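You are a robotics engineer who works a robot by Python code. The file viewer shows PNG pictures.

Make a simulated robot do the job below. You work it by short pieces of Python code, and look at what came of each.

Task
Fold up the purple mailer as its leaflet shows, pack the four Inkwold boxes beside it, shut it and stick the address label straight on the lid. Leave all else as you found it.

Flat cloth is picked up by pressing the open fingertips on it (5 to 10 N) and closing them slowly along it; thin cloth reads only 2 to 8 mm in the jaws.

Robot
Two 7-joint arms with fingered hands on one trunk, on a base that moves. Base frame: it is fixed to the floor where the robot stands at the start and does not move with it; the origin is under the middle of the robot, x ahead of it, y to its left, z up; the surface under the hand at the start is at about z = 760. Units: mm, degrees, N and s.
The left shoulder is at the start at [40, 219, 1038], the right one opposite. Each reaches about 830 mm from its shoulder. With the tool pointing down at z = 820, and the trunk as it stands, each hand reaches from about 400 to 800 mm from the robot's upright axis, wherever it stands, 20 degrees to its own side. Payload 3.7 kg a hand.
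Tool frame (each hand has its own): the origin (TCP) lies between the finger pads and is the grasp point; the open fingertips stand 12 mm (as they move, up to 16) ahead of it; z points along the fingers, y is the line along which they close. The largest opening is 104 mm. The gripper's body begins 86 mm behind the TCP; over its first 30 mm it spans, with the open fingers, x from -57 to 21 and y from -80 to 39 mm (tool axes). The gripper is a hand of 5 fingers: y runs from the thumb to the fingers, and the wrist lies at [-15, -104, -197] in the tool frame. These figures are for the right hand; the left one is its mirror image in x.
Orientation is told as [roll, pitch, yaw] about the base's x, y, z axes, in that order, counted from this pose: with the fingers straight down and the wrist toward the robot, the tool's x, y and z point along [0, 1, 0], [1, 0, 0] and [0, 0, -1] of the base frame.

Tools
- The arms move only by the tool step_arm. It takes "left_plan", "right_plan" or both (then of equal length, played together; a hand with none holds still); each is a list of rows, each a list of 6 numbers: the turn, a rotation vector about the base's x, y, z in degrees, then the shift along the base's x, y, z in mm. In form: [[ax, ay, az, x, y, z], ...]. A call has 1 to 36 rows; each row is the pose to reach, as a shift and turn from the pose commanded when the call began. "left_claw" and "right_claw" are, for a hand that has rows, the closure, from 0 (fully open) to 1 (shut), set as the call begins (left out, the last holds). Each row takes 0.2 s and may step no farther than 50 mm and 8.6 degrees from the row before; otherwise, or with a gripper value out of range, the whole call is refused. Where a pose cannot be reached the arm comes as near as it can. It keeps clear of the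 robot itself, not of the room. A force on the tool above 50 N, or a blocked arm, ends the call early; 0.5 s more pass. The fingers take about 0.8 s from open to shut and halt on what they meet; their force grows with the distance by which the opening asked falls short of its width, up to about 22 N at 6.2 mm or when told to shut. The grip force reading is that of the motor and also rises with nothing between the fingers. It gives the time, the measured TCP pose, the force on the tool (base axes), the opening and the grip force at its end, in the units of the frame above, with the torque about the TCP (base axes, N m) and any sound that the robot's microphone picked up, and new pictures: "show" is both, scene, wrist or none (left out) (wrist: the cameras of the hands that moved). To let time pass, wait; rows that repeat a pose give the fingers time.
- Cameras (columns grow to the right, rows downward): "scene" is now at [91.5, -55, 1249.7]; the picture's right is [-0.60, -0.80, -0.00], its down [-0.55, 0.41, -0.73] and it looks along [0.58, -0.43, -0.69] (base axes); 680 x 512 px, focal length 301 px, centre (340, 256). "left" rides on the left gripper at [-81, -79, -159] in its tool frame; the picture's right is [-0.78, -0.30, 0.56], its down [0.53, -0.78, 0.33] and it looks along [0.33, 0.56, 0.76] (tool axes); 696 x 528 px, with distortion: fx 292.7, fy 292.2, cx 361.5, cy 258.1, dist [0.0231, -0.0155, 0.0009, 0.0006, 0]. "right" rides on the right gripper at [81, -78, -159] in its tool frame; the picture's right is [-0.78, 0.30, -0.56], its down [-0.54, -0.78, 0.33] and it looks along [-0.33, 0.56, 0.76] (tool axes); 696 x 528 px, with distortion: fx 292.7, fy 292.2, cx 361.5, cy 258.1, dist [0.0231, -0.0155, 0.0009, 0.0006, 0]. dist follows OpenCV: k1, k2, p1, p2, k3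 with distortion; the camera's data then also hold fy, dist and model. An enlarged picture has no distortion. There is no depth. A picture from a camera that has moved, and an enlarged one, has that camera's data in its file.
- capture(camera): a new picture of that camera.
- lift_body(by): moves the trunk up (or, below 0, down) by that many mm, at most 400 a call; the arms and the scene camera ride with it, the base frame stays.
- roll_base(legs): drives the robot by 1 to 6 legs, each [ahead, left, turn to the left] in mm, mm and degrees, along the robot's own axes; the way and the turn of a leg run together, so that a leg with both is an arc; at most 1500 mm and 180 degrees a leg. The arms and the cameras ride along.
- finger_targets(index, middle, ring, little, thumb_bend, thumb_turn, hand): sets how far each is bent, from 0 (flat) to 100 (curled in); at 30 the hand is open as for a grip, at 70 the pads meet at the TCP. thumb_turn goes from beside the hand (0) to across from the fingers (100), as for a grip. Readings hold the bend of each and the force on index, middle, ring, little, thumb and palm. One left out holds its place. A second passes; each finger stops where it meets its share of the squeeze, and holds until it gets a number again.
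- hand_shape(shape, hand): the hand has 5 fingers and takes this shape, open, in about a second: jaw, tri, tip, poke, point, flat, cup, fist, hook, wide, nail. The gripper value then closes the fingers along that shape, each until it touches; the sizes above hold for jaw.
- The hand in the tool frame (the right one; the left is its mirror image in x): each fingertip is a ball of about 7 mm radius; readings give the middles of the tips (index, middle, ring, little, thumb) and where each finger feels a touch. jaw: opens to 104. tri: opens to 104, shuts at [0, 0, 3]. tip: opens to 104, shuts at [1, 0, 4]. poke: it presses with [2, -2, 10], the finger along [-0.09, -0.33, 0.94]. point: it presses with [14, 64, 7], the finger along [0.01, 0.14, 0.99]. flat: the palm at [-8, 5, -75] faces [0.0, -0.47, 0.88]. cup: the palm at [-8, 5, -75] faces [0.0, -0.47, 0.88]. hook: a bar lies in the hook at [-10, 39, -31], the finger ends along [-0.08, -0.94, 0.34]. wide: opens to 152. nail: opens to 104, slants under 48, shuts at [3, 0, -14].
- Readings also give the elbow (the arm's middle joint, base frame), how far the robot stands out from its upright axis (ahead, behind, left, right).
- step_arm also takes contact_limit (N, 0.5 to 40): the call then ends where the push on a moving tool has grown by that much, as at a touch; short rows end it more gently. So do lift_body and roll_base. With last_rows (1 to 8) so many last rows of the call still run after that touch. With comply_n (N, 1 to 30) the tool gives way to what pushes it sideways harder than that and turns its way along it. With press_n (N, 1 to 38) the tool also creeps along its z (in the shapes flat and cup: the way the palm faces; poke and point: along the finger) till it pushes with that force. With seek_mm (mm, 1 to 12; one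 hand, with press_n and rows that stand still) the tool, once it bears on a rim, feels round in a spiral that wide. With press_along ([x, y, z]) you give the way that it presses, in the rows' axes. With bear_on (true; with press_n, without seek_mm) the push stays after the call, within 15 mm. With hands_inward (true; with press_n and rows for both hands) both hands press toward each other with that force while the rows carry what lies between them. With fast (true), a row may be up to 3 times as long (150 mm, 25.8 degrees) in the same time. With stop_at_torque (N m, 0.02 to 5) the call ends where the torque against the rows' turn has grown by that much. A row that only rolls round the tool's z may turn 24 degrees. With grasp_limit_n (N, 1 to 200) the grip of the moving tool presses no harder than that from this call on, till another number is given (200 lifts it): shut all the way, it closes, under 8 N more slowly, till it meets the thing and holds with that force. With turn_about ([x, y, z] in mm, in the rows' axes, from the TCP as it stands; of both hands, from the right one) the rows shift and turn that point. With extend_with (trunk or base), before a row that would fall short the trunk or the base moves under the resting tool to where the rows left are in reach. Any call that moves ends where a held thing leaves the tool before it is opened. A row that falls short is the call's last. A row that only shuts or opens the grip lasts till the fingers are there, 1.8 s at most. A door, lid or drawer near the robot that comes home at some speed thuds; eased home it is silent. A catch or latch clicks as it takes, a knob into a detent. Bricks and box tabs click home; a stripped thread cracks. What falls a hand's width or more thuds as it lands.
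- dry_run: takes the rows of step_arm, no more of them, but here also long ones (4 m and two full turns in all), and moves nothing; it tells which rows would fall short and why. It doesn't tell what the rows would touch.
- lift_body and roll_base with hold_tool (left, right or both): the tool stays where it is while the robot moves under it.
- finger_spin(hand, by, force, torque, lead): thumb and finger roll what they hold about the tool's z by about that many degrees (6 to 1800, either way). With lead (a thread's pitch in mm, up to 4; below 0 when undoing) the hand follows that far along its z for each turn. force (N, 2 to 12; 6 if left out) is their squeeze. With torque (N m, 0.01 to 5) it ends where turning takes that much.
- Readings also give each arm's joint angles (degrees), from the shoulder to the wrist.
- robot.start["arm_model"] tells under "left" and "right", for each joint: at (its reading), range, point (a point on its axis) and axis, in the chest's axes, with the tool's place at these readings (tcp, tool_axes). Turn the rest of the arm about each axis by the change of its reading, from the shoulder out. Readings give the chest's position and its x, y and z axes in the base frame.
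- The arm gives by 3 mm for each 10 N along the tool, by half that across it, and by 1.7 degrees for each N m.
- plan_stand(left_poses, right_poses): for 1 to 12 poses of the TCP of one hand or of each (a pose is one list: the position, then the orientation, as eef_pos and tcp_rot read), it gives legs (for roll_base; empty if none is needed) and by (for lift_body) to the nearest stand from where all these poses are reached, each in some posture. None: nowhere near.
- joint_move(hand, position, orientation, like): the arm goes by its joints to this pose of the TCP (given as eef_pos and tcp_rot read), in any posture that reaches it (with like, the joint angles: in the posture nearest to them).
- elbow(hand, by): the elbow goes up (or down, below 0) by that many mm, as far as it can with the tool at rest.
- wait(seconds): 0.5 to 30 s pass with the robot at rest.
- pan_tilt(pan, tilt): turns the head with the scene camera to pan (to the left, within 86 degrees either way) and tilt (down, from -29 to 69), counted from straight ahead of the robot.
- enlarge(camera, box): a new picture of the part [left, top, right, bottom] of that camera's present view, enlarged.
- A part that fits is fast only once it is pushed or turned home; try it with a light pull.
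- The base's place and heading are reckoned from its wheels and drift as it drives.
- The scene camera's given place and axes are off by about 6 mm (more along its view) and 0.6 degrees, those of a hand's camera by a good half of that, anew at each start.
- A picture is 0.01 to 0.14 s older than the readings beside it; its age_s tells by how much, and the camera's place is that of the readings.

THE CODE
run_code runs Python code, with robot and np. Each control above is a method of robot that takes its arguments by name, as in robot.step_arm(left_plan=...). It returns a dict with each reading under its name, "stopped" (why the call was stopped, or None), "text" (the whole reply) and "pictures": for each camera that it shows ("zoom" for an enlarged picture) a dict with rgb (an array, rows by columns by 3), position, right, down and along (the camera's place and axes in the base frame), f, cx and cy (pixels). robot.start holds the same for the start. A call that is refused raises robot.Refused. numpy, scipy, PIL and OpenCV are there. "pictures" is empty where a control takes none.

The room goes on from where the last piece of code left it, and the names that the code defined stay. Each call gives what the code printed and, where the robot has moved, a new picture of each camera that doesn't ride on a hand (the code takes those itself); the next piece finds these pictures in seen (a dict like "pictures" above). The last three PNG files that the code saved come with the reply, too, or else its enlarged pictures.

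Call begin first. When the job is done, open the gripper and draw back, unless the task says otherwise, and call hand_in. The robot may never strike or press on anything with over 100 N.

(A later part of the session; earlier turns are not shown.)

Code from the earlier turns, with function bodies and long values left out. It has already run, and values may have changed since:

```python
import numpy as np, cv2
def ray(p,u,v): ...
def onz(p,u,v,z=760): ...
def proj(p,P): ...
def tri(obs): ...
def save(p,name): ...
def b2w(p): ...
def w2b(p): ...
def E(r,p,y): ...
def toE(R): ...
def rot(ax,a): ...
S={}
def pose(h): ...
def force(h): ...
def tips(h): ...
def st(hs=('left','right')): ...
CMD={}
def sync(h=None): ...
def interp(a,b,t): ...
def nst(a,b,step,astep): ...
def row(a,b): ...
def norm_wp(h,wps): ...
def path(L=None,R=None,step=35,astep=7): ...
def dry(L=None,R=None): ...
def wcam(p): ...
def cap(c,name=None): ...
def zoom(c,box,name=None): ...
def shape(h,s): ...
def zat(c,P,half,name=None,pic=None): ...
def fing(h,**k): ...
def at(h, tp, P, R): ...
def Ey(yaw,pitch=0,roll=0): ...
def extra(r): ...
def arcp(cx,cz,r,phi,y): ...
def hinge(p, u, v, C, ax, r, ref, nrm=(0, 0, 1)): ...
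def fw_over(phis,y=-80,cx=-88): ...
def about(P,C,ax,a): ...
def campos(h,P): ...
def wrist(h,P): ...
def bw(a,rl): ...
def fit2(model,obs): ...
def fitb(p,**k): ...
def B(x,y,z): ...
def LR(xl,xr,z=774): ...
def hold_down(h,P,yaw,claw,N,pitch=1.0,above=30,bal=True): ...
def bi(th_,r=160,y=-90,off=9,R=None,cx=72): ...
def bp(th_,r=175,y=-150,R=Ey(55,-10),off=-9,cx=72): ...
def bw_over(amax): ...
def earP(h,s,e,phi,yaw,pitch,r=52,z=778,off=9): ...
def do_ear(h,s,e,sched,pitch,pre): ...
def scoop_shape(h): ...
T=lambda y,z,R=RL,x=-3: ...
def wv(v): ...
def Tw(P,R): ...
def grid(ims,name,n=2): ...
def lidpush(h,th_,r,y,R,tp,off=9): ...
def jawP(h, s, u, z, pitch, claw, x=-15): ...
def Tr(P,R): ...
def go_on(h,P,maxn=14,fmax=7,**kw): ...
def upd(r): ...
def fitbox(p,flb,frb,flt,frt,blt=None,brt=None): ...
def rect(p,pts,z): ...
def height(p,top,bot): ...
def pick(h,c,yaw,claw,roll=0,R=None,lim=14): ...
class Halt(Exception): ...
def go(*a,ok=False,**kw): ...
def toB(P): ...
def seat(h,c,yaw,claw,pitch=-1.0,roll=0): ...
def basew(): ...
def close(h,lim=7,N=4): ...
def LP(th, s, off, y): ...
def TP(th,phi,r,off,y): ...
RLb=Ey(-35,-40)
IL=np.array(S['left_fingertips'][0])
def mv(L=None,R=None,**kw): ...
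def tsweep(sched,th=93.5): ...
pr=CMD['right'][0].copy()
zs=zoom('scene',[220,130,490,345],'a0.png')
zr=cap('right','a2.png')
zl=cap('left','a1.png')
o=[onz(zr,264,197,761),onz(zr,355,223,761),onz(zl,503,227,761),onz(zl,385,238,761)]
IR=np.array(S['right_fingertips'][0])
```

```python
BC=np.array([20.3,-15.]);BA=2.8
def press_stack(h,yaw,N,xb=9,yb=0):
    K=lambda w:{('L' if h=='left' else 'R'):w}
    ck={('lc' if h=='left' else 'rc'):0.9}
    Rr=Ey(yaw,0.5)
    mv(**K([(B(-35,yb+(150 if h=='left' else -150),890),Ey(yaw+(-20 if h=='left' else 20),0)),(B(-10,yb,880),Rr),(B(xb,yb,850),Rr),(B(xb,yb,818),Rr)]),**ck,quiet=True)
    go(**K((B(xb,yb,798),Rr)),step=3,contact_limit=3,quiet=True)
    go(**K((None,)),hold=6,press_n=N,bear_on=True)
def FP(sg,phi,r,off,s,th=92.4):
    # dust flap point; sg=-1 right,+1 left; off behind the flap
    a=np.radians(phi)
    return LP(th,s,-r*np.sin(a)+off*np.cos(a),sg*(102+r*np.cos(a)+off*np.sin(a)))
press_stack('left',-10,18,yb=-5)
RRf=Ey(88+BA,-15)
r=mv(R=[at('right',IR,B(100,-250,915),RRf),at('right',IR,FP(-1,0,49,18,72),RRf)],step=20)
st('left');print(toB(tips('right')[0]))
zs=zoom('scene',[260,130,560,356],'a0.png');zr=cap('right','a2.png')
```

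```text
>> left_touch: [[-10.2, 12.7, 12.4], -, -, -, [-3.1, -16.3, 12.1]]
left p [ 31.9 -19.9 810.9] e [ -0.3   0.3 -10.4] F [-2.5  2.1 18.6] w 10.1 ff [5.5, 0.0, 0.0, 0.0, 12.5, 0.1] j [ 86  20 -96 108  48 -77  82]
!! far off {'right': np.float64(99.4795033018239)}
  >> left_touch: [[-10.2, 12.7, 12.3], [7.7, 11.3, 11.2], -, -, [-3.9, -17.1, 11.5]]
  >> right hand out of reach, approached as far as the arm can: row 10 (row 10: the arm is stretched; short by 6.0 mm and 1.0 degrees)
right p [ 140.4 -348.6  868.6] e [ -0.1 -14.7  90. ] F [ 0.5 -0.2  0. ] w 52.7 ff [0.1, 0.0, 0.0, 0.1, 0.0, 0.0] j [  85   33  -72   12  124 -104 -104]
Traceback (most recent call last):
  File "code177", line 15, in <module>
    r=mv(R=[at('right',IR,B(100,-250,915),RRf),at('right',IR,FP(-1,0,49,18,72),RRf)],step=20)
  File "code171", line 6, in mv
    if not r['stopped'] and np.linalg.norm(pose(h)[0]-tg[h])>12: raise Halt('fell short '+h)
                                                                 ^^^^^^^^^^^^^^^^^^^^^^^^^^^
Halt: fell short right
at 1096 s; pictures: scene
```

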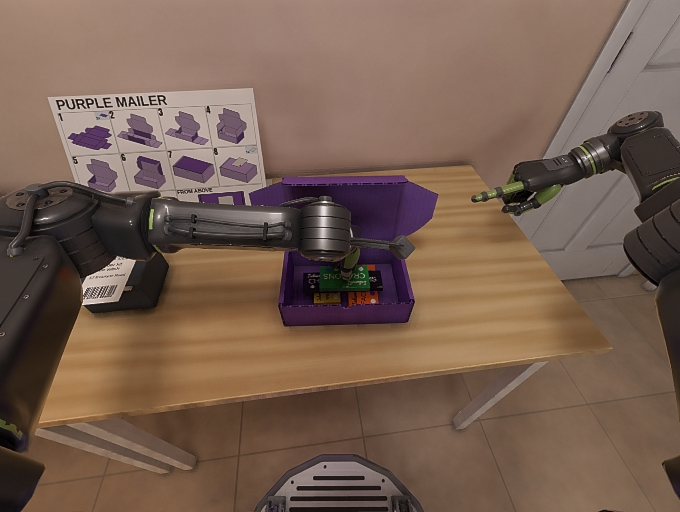

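```python
RRf=Ey(74,-12)
sync('right')
dry(R=[at('right',IR,B(92,-215,912),RRf),at('right',IR,FP(-1,0,49,16,72),RRf)]+[at('right',IR,FP(-1,a,51,8.5,72),RRf) for a in (20,60,102)])
r=mv(R=[at('right',IR,B(92,-215,912),RRf),at('right',IR,FP(-1,0,49,16,72),RRf)],step=15)
st('left');print(toB(tips('right')[0]))
zs=zoom('scene',[260,130,560,356],'a0.png');zr=cap('right','a2.png')
```

```text
every row is in reach
right fingertips at the last pose, as now bent (base frame): [[404.0, -646.0, 907.0], [337.0, -735.0, 914.0], [344.0, -749.0, 920.0], [351.0, -759.0, 924.0], [350.0, -685.0, 893.0]]
right p [ 108.4 -252.   858.8] e [  0.3 -11.9  74.1] F [-0.5 -0.3 -0.2] w 52.7 ff [0.0, 0.0, 0.0, 0.0, 0.1, 0.0] j [ 77  55 -75  76 124 -65 -62]
left p [ 31.2 -20.6 811. ] e [ -0.3   0.6 -10.5] F [-2.4  0.2 17. ] w 10.0 ff [1.0, 0.0, 0.0, 0.1, 16.0, 0.1] j [ 86  20 -95 108  48 -77  82]
[  94.9 -150.2  905.6]
at 1100 s; pictures: scene, a0.png, a2.png
```

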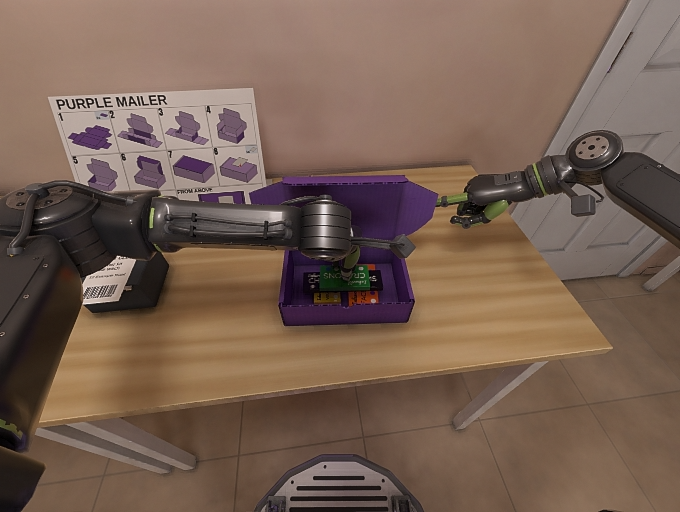

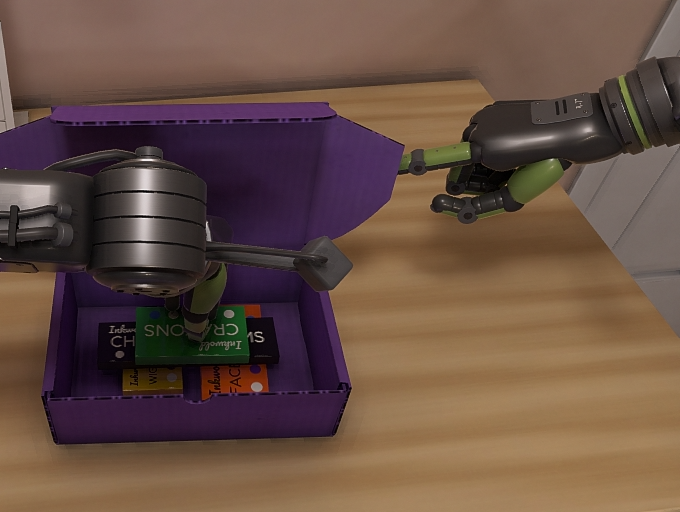

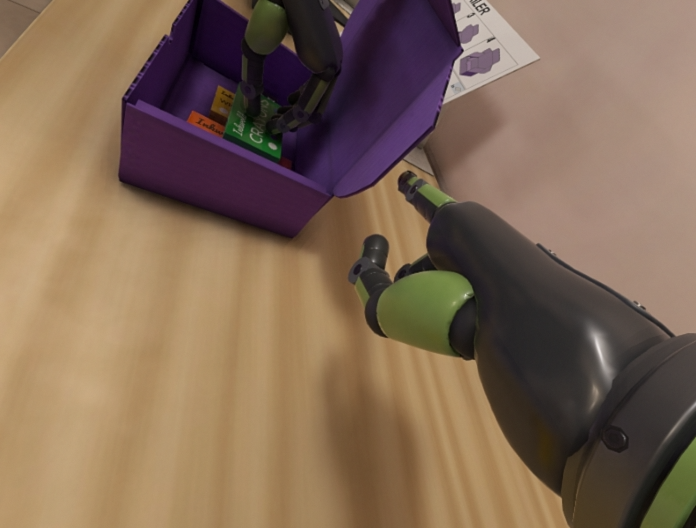

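```python
def fsweep(h,sg,Rr,tp,angs,r_=51,s=72):
    K=lambda w:{('L' if h=='left' else 'R'):w}
    o='left' if h=='right' else 'right'
    for a in angs:
        go(**K(at(h,tp,FP(sg,a,r_,8.5,s),Rr)),step=4,quiet=True,hold=1)
        print(a,toB(tips(h)[0]),force(h).round(1),S[h+'_finger forces'][0],'|',force(o).round(1),S[o+'_finger forces'])
        if np.linalg.norm(force(h))>9: raise Halt('force')
fsweep('right',-1,RRf,IR,(15,30,45,60))
zs=zoom('scene',[260,130,560,356],'a0.png');zr=cap('right','a2.png')
```

```text
15 [  77.8 -153.1  904.2] [ 0.6  0.4 -0.3] 0.2 | [-2.4  0.5 17.1] [7.8, 0.0, 0.1, 0.0, 9.2, 0.1]
30 [  65.2 -146.6  910.6] [ 1.4 -0.4  0.1] 0.9 | [-0.8  0.7 17.3] [6.1, 0.0, 0.0, 0.1, 11.7, 0.0]
  ** 1105.4 heard: click, click
45 [  48.2 -146.8  905.6] [ 1.2 -0.6 -0.2] 2.1 | [-0.5 -0.8 17.3] [8.1, 0.0, 0.0, 0.0, 9.0, 0.0]
60 [  37.7 -140.   903.5] [ 1.4 -2.1  0.1] 2.5 | [-0.1  1.  17. ] [4.4, 0.0, 0.1, 0.1, 12.6, 0.1]
at 1107 s; pictures: scene, a0.png, a2.png
```

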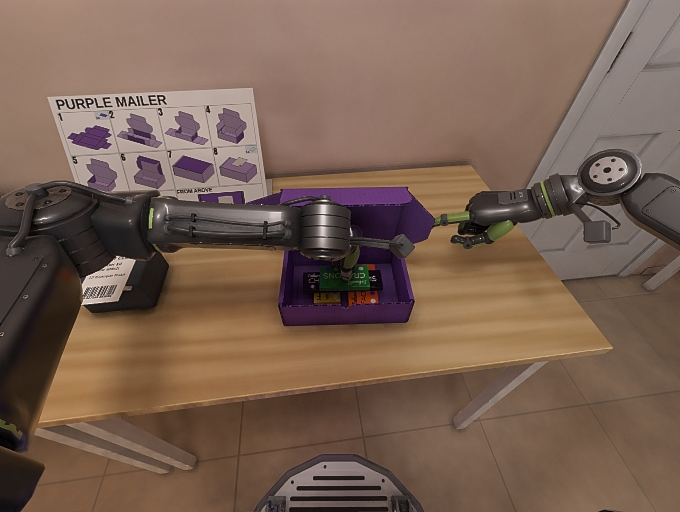

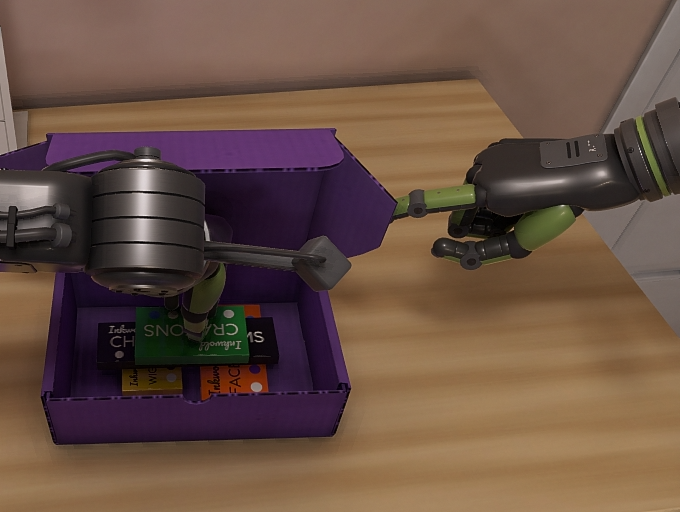

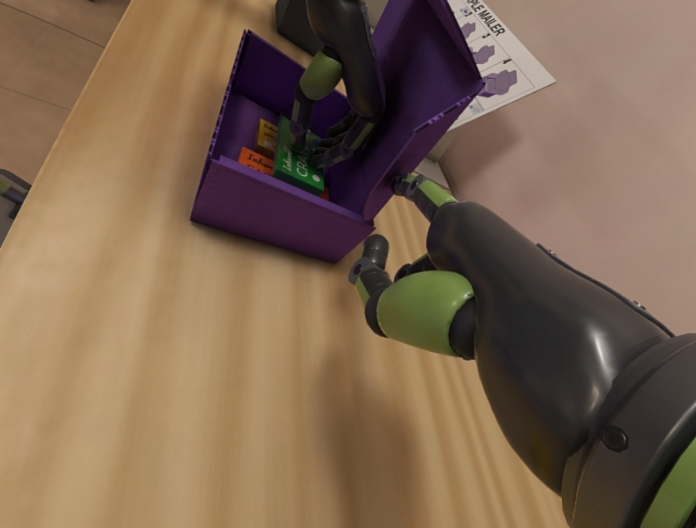

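```python
def fsweep(h,sg,Rr,tp,angs,r_=51,s=72,th=92.4):
    K=lambda w:{('L' if h=='left' else 'R'):w}
    o='left' if h=='right' else 'right'
    for a in angs:
        go(**K(at(h,tp,FP(sg,a,r_,8.5,s,th),Rr)),step=4,quiet=True,hold=1)
        print(a,toB(tips(h)[0]),force(h).round(1),S[h+'_finger forces'][0],'|',force(o).round(1),S[o+'_finger forces'])
        if np.linalg.norm(force(h))>9: raise Halt('force')
fsweep('right',-1,RRf,IR,(72,86,100),r_=50,s=75,th=88)
zs=zoom('scene',[330,160,490,280],'a0.png');zr=zoom('right',[170,0,520,266],'a2.png');zl=cap('left','a1.png')
```

```text
72 [  29.2 -129.7  903.8] [ 2.  -0.9 -0.5] 2.7 | [-0.8  0.9 18.8] [2.3, 0.1, 0.0, 0.0, 16.4, 0.0]
86 [  22.1 -116.1  904.5] [ 0.3 -1.1  0. ] 2.3 | [-1.5  0.5 16.4] [0.1, 1.3, 0.0, 0.0, 15.2, 0.0]
100 [  26.5 -105.4  907.3] [-0.8 -1.3 -0.3] 1.5 | [-1.1 -0.1 17.2] [3.2, 0.1, 0.1, 0.0, 14.0, 0.1]
at 1111 s; pictures: scene, a0.png, a2.png, a1.png
```

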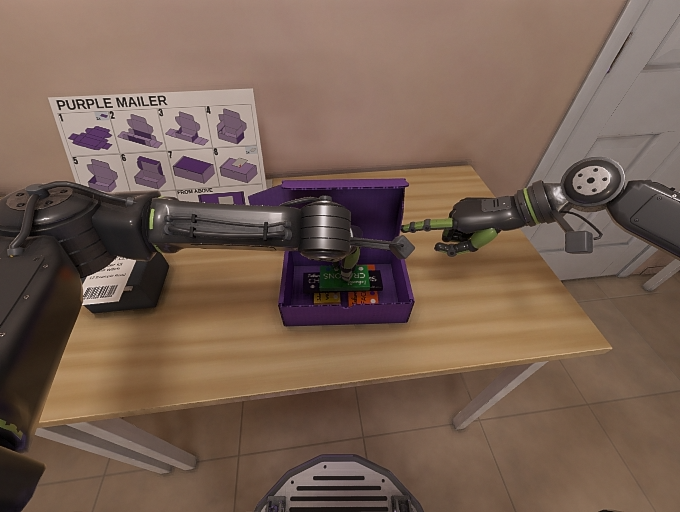

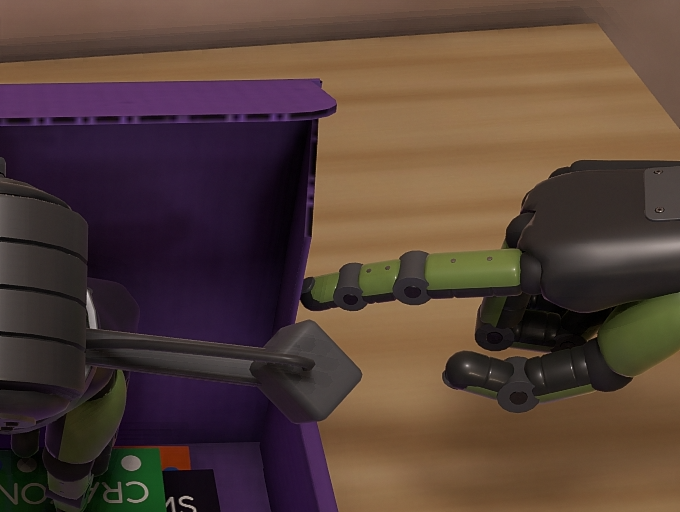

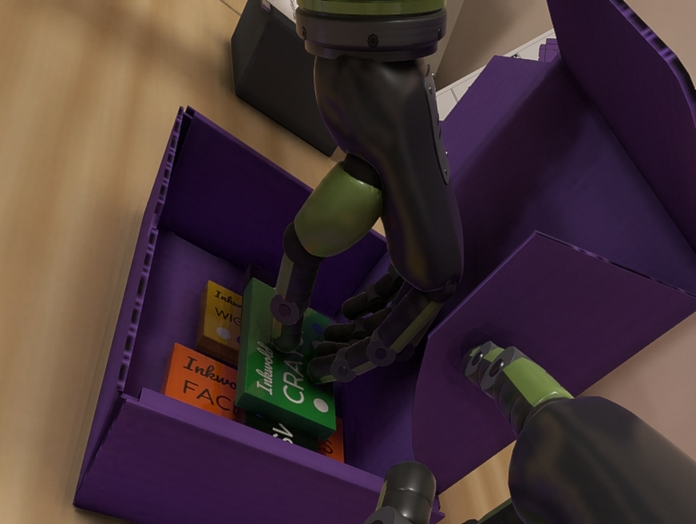

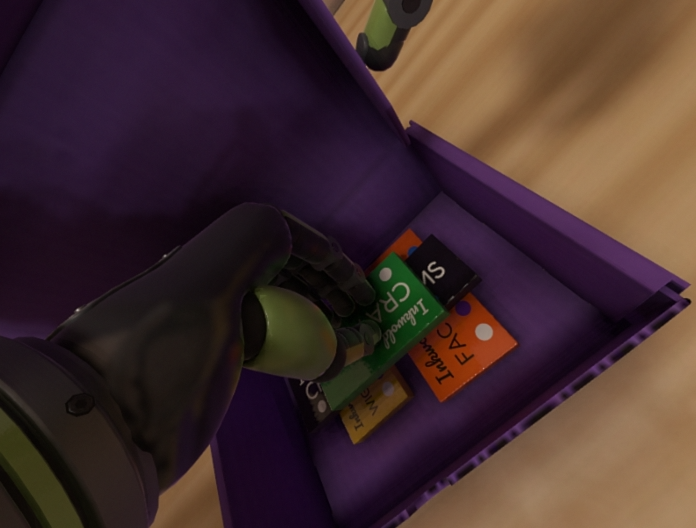

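```python
fsweep('right',-1,RRf,IR,(104,90,80,70,60),r_=50,s=75,th=90)
r=mv(R=at('right',IR,B(20,-215,925),RRf),quiet=True)
sync('left')
r=go(L=(CMD['left'][0]+[0,0,15],None),step=5,quiet=True)
r=mv(L=[(B(0,0,860),None),(B(-25,10,895),None),(B(-35,150,900),Ey(-35,0)),([-20,240,930],Ey(-60,0))],quiet=True)
shape('left','point');fing('left',index=0);shape('right','jaw')
r=go(R=(None,),rc=0.9,hold=5,quiet=True)
zs=zoom('scene',[220,130,490,345],'a0.png');zr=cap('right','a2.png');zl=cap('left','a1.png')
```

```text
104 [  27.5 -102.   907.7] [-0.7 -2.3 -0.4] 1.7 | [-1.7  0.3 17. ] [1.5, 0.0, 0.0, 0.1, 15.5, 0.1]
90 [  29.2 -112.3  906.3] [ 0.5 -1.8 -0.3] 1.2 | [-0.1  0.7 18.1] [5.2, 0.0, 0.0, 0.0, 12.6, 0.0]
80 [  31.3 -117.6  912.5] [ 0.2 -1.4  0.3] 1.1 | [-0.3  0.9 19.5] [5.1, 0.1, 0.0, 0.0, 14.3, 0.0]
70 [  34.  -128.2  906.2] [ 0.9 -0.   0.4] 0.0 | [-0.   0.6 19.1] [4.1, 0.0, 0.1, 0.1, 14.6, 0.0]
60 [  37.4 -135.5  906.5] [-0.2 -1.   0.1] 0.1 | [-0.   0.4 17.2] [5.8, 0.0, 0.0, 0.0, 11.7, 0.0]
at 1133 s; pictures: scene, a0.png, a2.png, a1.png
```

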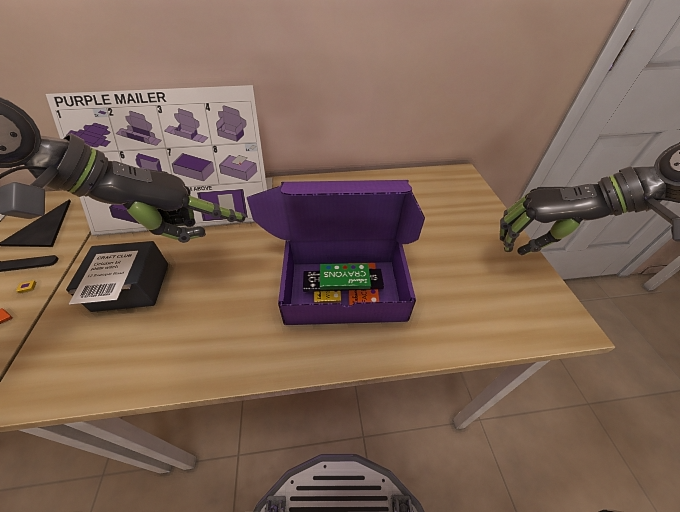

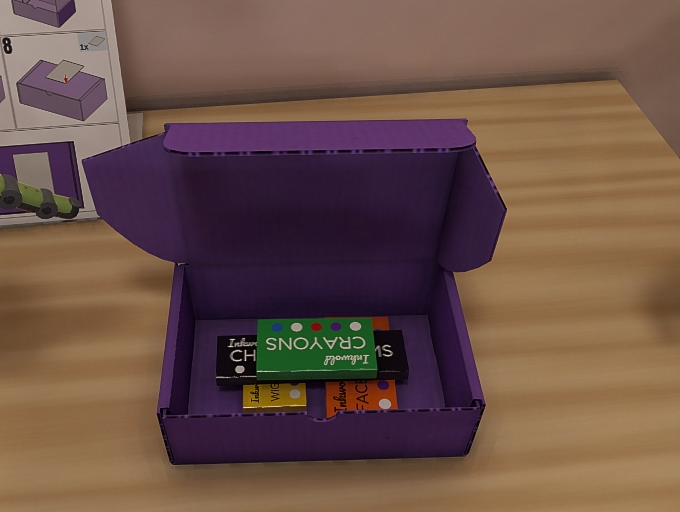

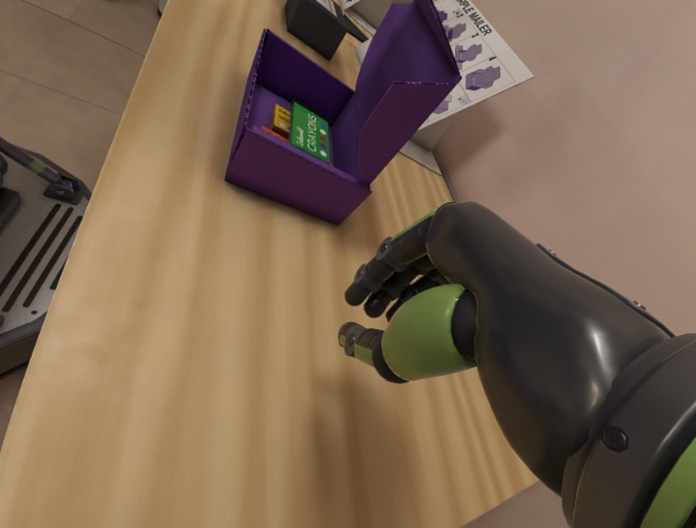

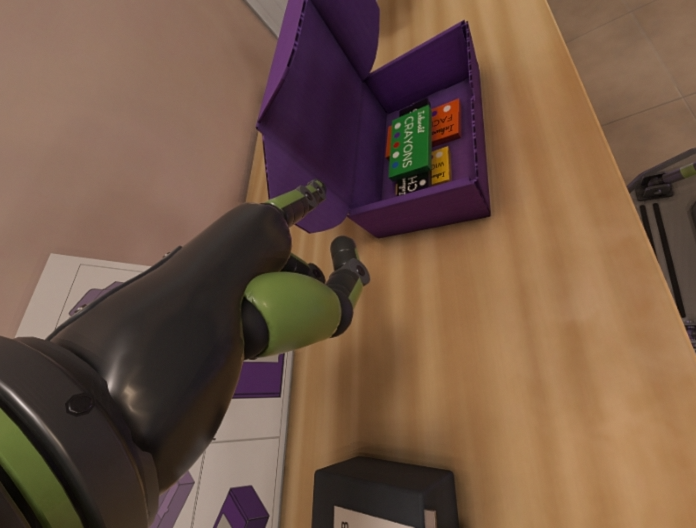

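```python
o=[onz(zr,225,180,761),onz(zr,339,225,761),onz(zl,490,216,761),onz(zl,378,237,761)]
print(fit2([(-76.5,-115),(76.5,-115),(-76.5,115),(76.5,115)],o))
for k,v in {'lidR':[(zs,467,119),(zr,461,77)],'lidL':[(zs,164,124),(zl,257,126)],'flapR tip':[(zs,506,209),(zr,393,82)],'hingeR':[(zs,447,265),(zr,369,186)],'hingeL':[(zs,180,263),(zl,349,214)]}.items():
    P,e=tri(v);print(k,toB(P),np.round(e,1))
def press_stack(h,yaw,N,xb=9,yb=0):
    K=lambda w:{('L' if h=='left' else 'R'):w}
    ck={('lc' if h=='left' else 'rc'):0.9}
    Rr=Ey(yaw,0.0);sg=1 if h=='left' else -1
    mv(**K([(B(-75,sg*220,890),Ey(yaw-sg*40,0)),(B(-70,sg*90,880),Ey(yaw-sg*25,0)),(B(-45,yb,870),Rr),(B(-25,yb,845),Rr),(B(-3,yb,822),Rr),(B(xb,yb,817),Rr)]),**ck,quiet=True,step=25)
    go(**K((B(xb,yb,798),Rr)),step=3,contact_limit=3,quiet=True)
    go(**K((None,)),hold=6,press_n=N,bear_on=True)
press_stack('right',12,16,yb=5)
IL=np.array(S['left_fingertips'][0]);print(IL)
RLf=Ey(-70,-12)
dry(L=[at('left',IL,B(88,215,912),RLf),at('left',IL,FP(1,0,49,16,72,90),RLf)]+[at('left',IL,FP(1,a,51,8.5,72,88),RLf) for a in (20,60,102)])
zs=zoom('scene',[130,130,430,356],'a0.png')
```

```text
(array([ 19.1 , -16.43]), np.float64(2.522930045306871), np.float64(2.6850098687576747))
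lidR [  62.3 -101.9  982.2] [0.2 0.2]
lidL [ 61.5 105.  983.6] [1. 1.]
flapR tip [   4.6 -123.3  949.3] [1.4 1.4]
hingeR [  66.5 -110.3  837.5] [0.7 0.7]
hingeL [ 72.1 113.8 837.8] [0.5 0.5]
  >> right_touch: [-, -, -, -, [1.4, -14.2, 12.3]]
right p [ 28.1  -7.3 809.9] e [ 0.3 -0.3 11.9] F [-4.6 -1.7 12.7] w 9.9 ff [0.0, 0.0, 0.0, 0.1, 13.6, 0.0] j [ 78  24 -87 111  42 -83  78]
[-11.1  91.8 -20.5]
every row is in reach
left fingertips at the last pose, as now bent (base frame): [[496.0, -469.0, 905.0], [538.0, -371.0, 921.0], [554.0, -370.0, 925.0], [566.0, -372.0, 930.0], [502.0, -408.0, 898.0]]
at 1143 s; pictures: scene, a0.png
```

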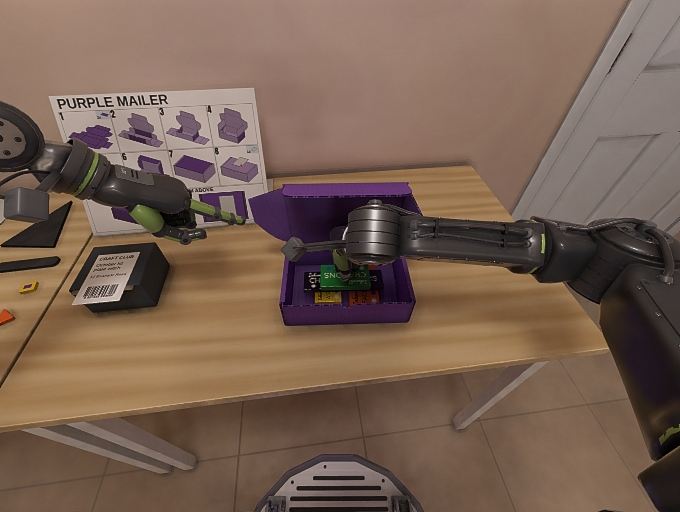

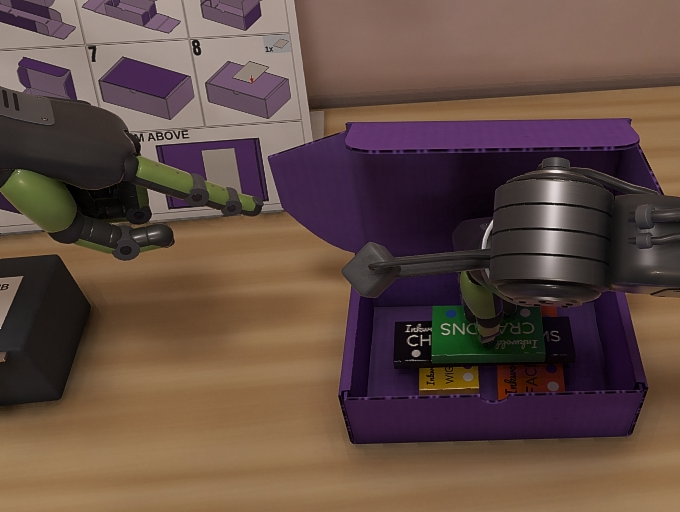

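```python
BC=np.array([19.5,-16.]);BA=2.6;HX=72.
r=mv(L=[at('left',IL,B(40,225,935),Ey(-65,-5)),at('left',IL,B(86,215,912),RLf),at('left',IL,FP(1,0,49,16,72,87),RLf)],step=15)
zl=cap('left','a1.png')
fsweep('left',1,RLf,IL,(15,30,45,60),th=85)
fsweep('left',1,RLf,IL,(74,88,102),r_=50,s=75,th=83)
zs=zoom('scene',[200,160,400,310],'a0.png');zr=cap('right','a2.png')
```

```text
left p [ 78.  222.3 869.1] e [  0.5 -11.8 -70.4] F [-0.6 -0.2  0.9] w 47.5 ff [0.0, 0.0, 0.1, 0.1, 0.0, 0.0] j [ 80  58 -78  86 122 -60 -55]
15 [ 60.8 151.2 904.7] [ 0.6 -0.1  0.9] 0.8 | [ 0.9  0.1 14.9] [1.6, 0.0, 0.0, 0.1, 13.4, 0.0]
30 [ 48.5 147.7 911.1] [ 1.3  0.2 -1.3] 2.2 | [ 1.7 -0.1 15.9] [0.0, 0.0, 0.0, 0.0, 16.0, 0.0]
45 [ 36.8 143.4 909.2] [2.9 2.4 0.7] 3.9 | [ 0.1  0.4 15. ] [0.7, 0.4, 0.1, 0.0, 14.3, 0.0]
60 [ 26.1 133.5 906.7] [ 2.2  2.7 -0.3] 3.4 | [ 0.6 -1.3 16. ] [0.0, 0.0, 0.0, 0.0, 16.0, 0.1]
74 [ 15.6 125.2 903.9] [-0.7  2.2  0.9] 2.4 | [ 0.4 -1.4 15.7] [0.0, 0.0, 0.1, 0.0, 14.8, 0.0]
88 [ 16.6 112.5 906.6] [-1.1  1.4  0.9] 1.3 | [ 1.1 -0.2 15.2] [0.0, 0.0, 0.0, 0.0, 15.5, 0.0]
102 [ 12.2  96.5 906.2] [-0.1  1.5  0.2] 1.8 | [ 1.  -0.5 15.1] [0.0, 0.1, 0.0, 0.0, 15.6, 0.0]
at 1159 s; pictures: scene, a1.png, a0.png, a2.png
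```

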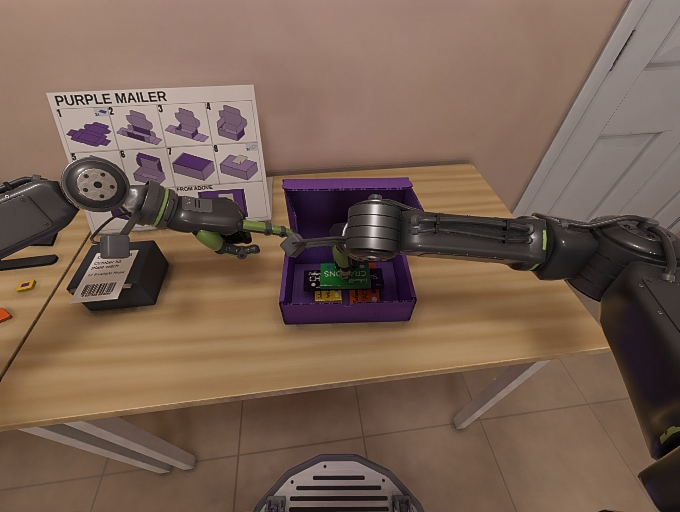

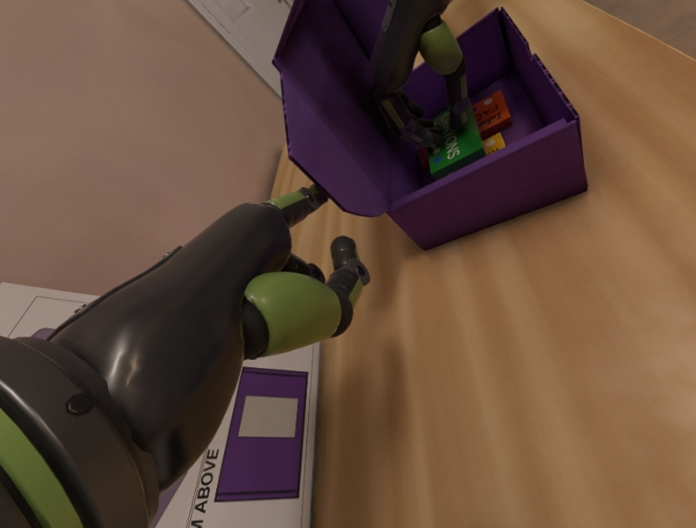

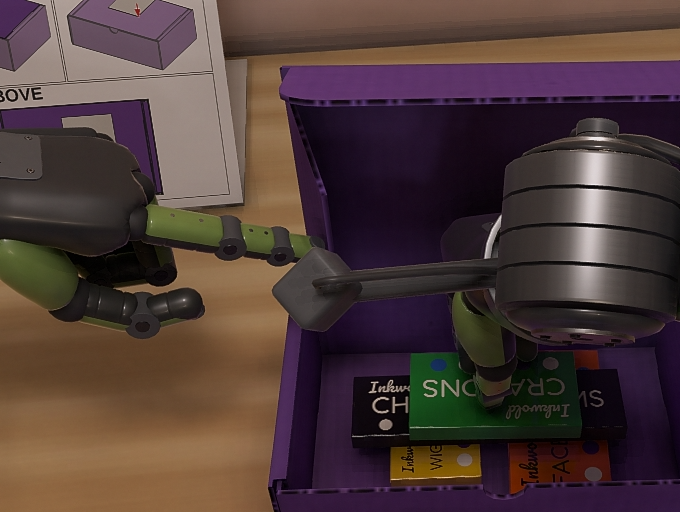

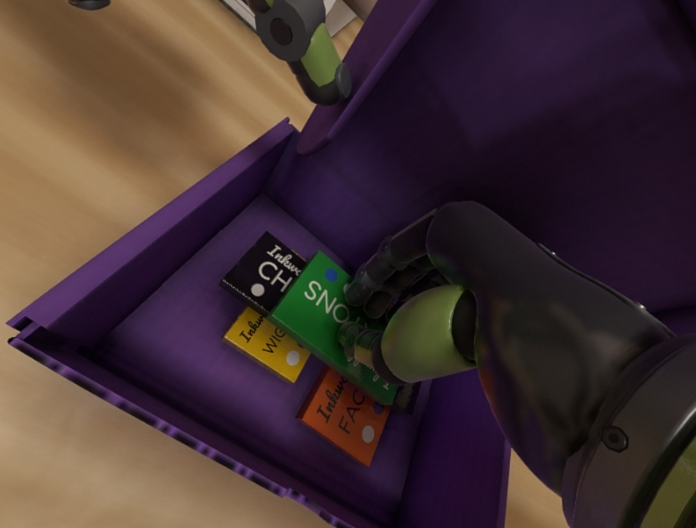

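```python
fsweep('left',1,RLf,IL,(88,74,60),r_=48,s=75,th=86)
r=mv(L=[at('left',IL,B(20,215,925),RLf),([-20,250,930],Ey(-60,0))],quiet=True)
sync('right')
r=go(R=(CMD['right'][0]+[0,0,12],None),step=4,quiet=True)
Rr=Ey(12,0)
r=mv(R=[(B(-3,5,824),Rr),(B(-25,5,846),Rr),(B(-45,0,870),Rr),(B(-70,-90,880),Ey(37,0)),(B(-75,-220,890),Ey(52,0)),([-10,-290,930],Ey(65,0))],quiet=True,step=25)
shape('left','tri');shape('right','tri')
r=go(L=(None,),R=(None,),lc=0.55,rc=0.55,hold=4,quiet=True)
print(S['left_fingertips'],S['right_fingertips'])
zs=zoom('scene',[240,150,460,340],'a0.png');zr=cap('right','a2.png');zl=cap('left','a1.png')
```

```text
88 [ 16.6 109.3 908.6] [-0.1  0.1 -0.1] 0.8 | [-0.3 -0.3 15.9] [0.0, 0.0, 0.0, 0.1, 16.1, 0.0]
74 [ 22.8 118.9 912.3] [-0.   0.4 -0.6] 0.9 | [ 1.3 -0.  15.4] [0.1, 0.0, 0.0, 0.1, 15.3, 0.1]
60 [ 27.9 130.  910.7] [ 0.1 -0.1 -0.7] 0.1 | [ 0.4 -0.4 17.4] [0.2, 0.0, 0.0, 0.0, 15.6, 0.0]
[[-9.7, 30.1, 3.7], [9.3, 29.1, 4.0], [24.9, -6.9, -54.4], [36.3, -7.4, -62.1], [0.3, -30.0, 3.1]] [[7.2, 30.2, 4.3], [-8.8, 30.3, 3.6], [-25.0, -7.1, -54.5], [-35.4, -8.0, -61.6], [0.0, -31.7, 3.5]]
at 1178 s; pictures: scene, a0.png, a2.png, a1.png
```

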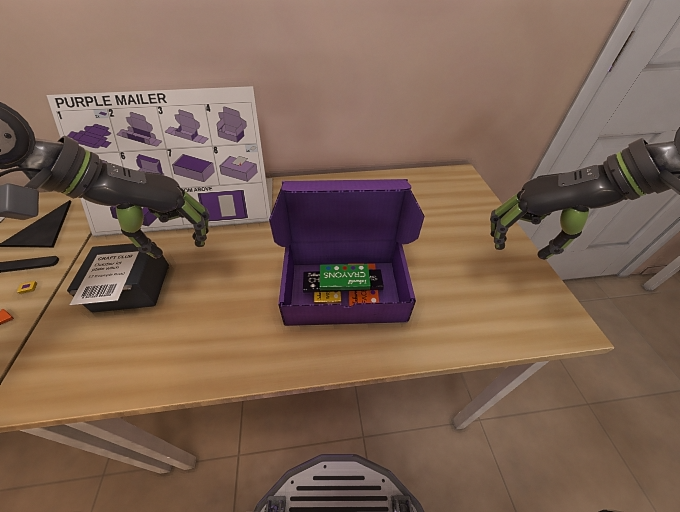

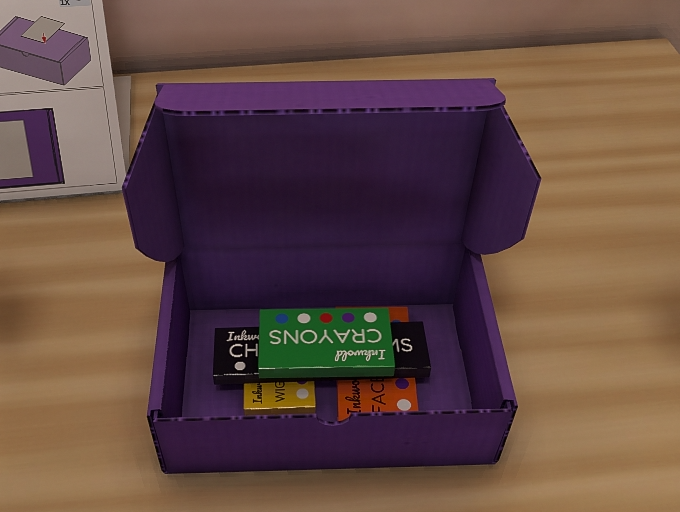

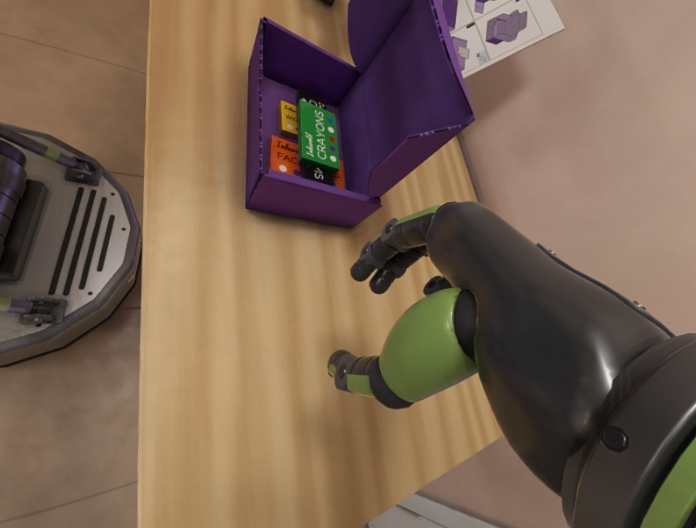

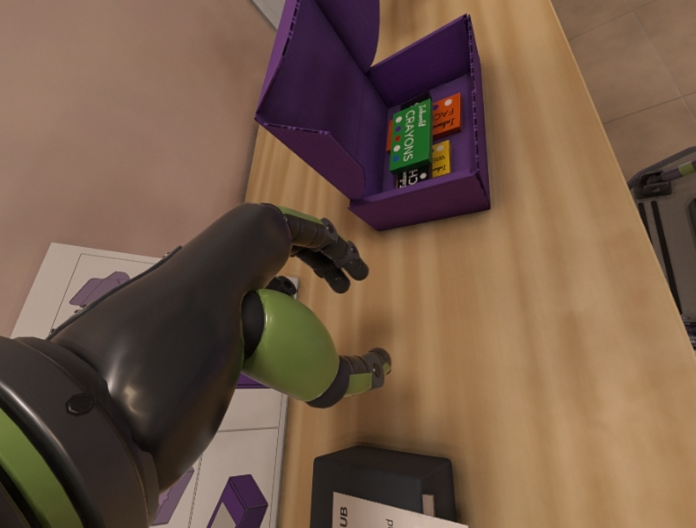

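```python
o=[onz(zr,246,208,761),onz(zr,351,228,761),onz(zl,490,208,761),onz(zl,378,231,761)]
print(np.round(o,1),fit2([(-76.5,-115),(76.5,-115),(-76.5,115),(76.5,115)],o))
for k,v in {'lidR':[(zs,495,79),(zr,475,120)],'lidL':[(zs,156,84),(zl,255,118)],'flapR tip':[(zs,540,179),(zr,406,140)],'flapL tip':[(zs,122,188),(zl,329,133)],'hingeR':[(zr,379,200),(zl,367,72)],'hingeL':[(zr,361,71),(zl,351,202)],'frt':[(zr,259,178),(zl,467,14)],'flt':[(zr,262,17),(zl,480,173)]}.items():
    P,e=tri(v);print(k,toB(P),np.round(e,1))
def lidframe(th):
    o=LP(th,0,0,0);es=LP(th,1,0,0)-o;ew=o-LP(th,0,1,0);ey=LP(th,0,0,1)-o
    return o,es,ew,ey
def corner(h,th,out=0,ds=0,back=0,roll=50):
    sg=1 if h=='left' else -1
    o,es,ew,ey=lidframe(th);ey=ey*sg
    T=o+es*(100+ds)+ew*(44-back)+ey*(105.5+out)
    yv=es*10-ew*55-ey*16;yv/=np.linalg.norm(yv)      # thumb -> middle of the two fingers
    zv=-es*np.cos(np.radians(roll))-ey*np.sin(np.radians(roll));zv-=yv*(zv@yv);zv/=np.linalg.norm(zv)
    Rm=np.array([np.cross(yv,zv),yv,zv]).T
    return at(h,[0,-31,3.3],T,Rm)
for h in('left','right'):
    P,Rm=corner(h,88);o,es,ew,ey=lidframe(88)
    print(h,toE(Rm).round(0),[((np.array(t)@Rm.T+P-o)@np.array([es,ew,ey]).T).round(0).tolist() for t in S[h+'_fingertips']],wrist(h,(P,Rm)).round(0),campos(h,(P,Rm)).round(0))
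    P,Rm=corner(h,42,ds=-12);print(wrist(h,(P,Rm)).round(0),campos(h,(P,Rm)).round(0))
dry(L=[corner('left',88,out=70),corner('left',88),corner('left',65,ds=-8),corner('left',42,ds=-12)],R=[corner('right',88,out=70),corner('right',88),corner('right',65,ds=-8),corner('right',42,ds=-12)])
```

```text
[[ -52.7 -134.1  761. ]
 [  97.6 -124.9  761. ]
 [ -61.3   92.4  761. ]
 [  91.7  101.6  761. ]] (array([ 18.81, -16.27]), np.float64(2.328331246437885), np.float64(3.153106546732488))
lidR [  70.1 -101.   981.9] [0.3 0.3]
lidL [ 68.3 106.4 983.9] [1.7 1.7]
flapR tip [  11.1 -123.   949.9] [1.2 1.2]
flapL tip [  7.4 123.7 953.2] [0.9 0.9]
hingeR [  67.4 -109.4  841.5] [2. 2.]
hingeL [ 64.1 114.  842.7] [2.8 2.8]
frt [ -79.4 -121.3  837.3] [4.4 4.4]
flt [-84.2 115.7 837.3] [1.6 1.6]
left [-47. -12. -14.] [[117.0, -11.0, 82.0], [103.0, -16.0, 94.0], [124.0, 8.0, 157.0], [121.0, 4.0, 170.0], [100.0, 43.0, 106.0]] [ -18.  266. 1041.] [ -24.  172. 1090.]
[-128.  261.  901.] [-166.  165.  927.]
right [ 47. -12.  19.] [[115.0, -12.0, -84.0], [104.0, -17.0, -94.0], [124.0, 8.0, -157.0], [121.0, 5.0, -169.0], [100.0, 45.0, -106.0]] [   8. -300. 1041.] [  -7. -207. 1090.]
[-102. -305.  901.] [-149. -213.  927.]
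every row is in reach
left fingertips at the last pose, as now bent (base frame): [[469.0, -473.0, 911.0], [486.0, -470.0, 907.0], [489.0, -399.0, 903.0], [499.0, -390.0, 903.0], [458.0, -441.0, 860.0]]
right fingertips at the last pose, as now bent (base frame): [[387.0, -618.0, 914.0], [393.0, -634.0, 910.0], [333.0, -673.0, 906.0], [332.0, -685.0, 906.0], [354.0, -625.0, 863.0]]
at 1178 s; pictures: scene
```

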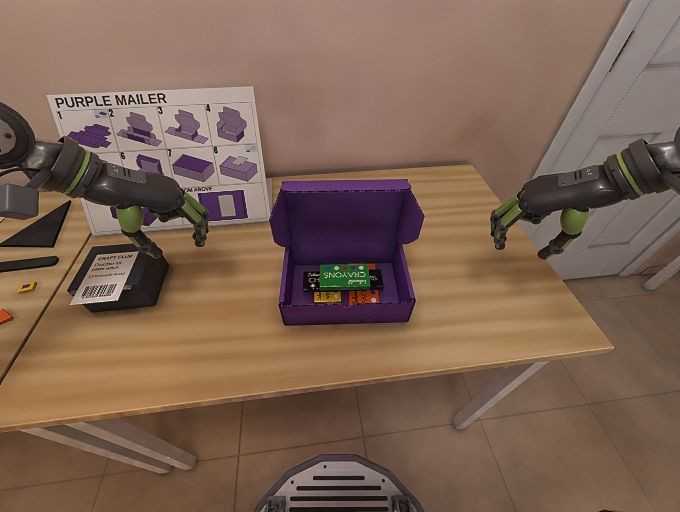

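```python
BC=np.array([19.,-15.5]);BA=2.5;HX=71.5
r=mv(L=[corner('left',90,out=100),corner('left',90,out=32,back=2)],R=[corner('right',90,out=100),corner('right',90,out=32,back=2)],step=22)
zs=zoom('scene',[190,130,510,371],'a0.png');zr=cap('right','a2.png');zl=cap('left','a1.png')
```

```text
left p [ 71.7 117.6 941.7] e [-47.7  -9.8 -13.3] F [-0.2 -0.1 -0.3] w 45.9 ff [0.0, 0.0, 0.0, 0.1, 0.0, 0.1] j [ 83  62 -84 105 111 -28  27]
right p [  83.5 -144.1  943.8] e [47.7 -9.8 18.7] F [0.1 0.1 1.2] w 46.1 ff [0.0, 0.0, 0.1, 0.1, 0.0, 0.0] j [ 75  62 -73 101 116 -36  17]
at 1181 s; pictures: scene, a0.png, a2.png, a1.png
```

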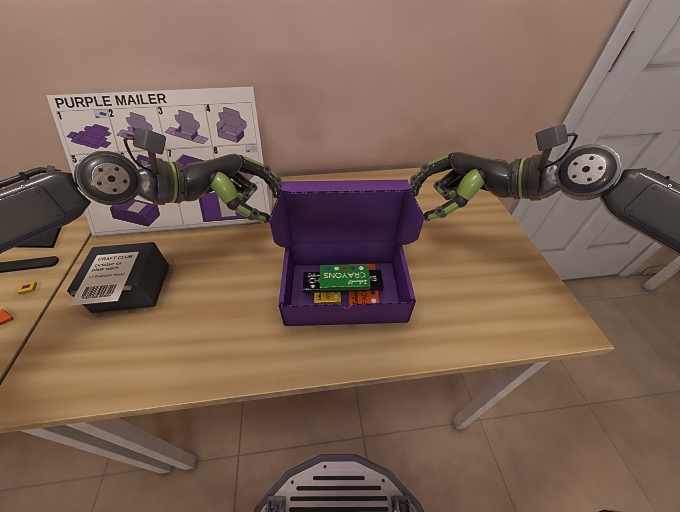

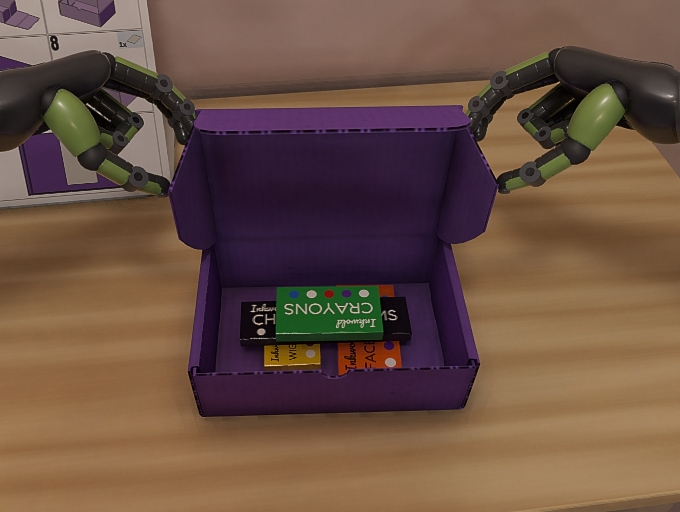

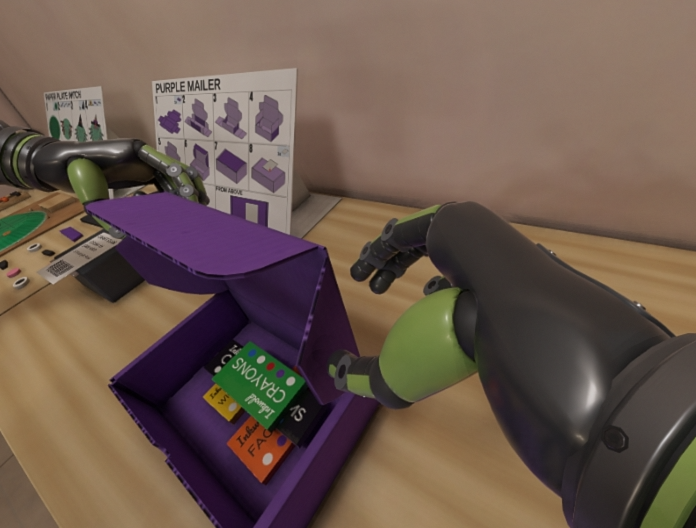

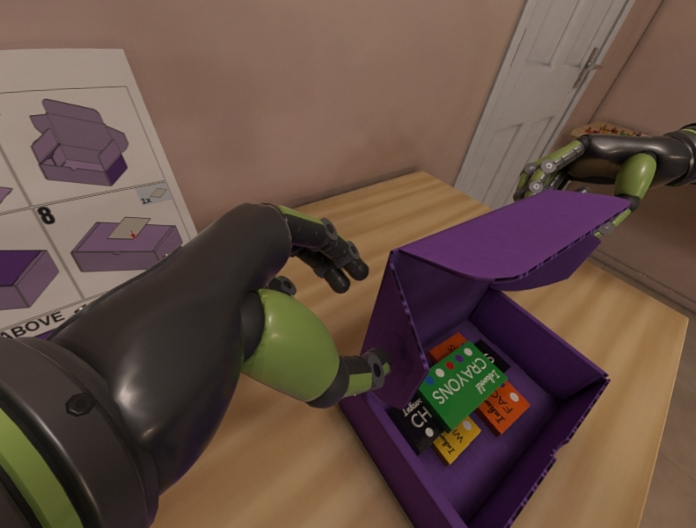

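```python
def both(th,**k):
    r=go(L=corner('left',th,**k),R=corner('right',th,**k),step=4,astep=2,quiet=True,hold=1)
    print(th,k,'L',toB(tips('left')[4]),S['left_finger forces'],force('left').round(1),'R',toB(tips('right')[4]),S['right_finger forces'],force('right').round(1))
    if max(np.linalg.norm(force('left')),np.linalg.norm(force('right')))>9: raise Halt('force')
both(90,out=14,back=2);both(90,out=0,back=1)
zs=zoom('scene',[240,150,460,316],'a0.png');zr=cap('right','a2.png');zl=cap('left','a1.png')
```

```text
90 {'out': 14, 'back': 2} L [ 32.  122.1 934. ] [0.0, 0.0, 0.0, 0.0, 0.7, 0.1] [-0.2  1.3 -0.3] R [  27.8 -121.4  934. ] [0.0, 0.0, 0.1, 0.0, 0.3, 0.1] [-0.9 -0.3 -0.3]
90 {'out': 0, 'back': 1} L [ 28.9 108.2 935.8] [0.1, 0.0, 0.1, 0.1, 1.6, 0.0] [ 0.3  0.8 -0.4] R [  25.6 -107.5  936.1] [0.1, 0.1, 0.0, 0.0, 1.3, 0.0] [-0.5 -0.5 -0.3]
at 1184 s; pictures: scene, a0.png, a2.png, a1.png
```

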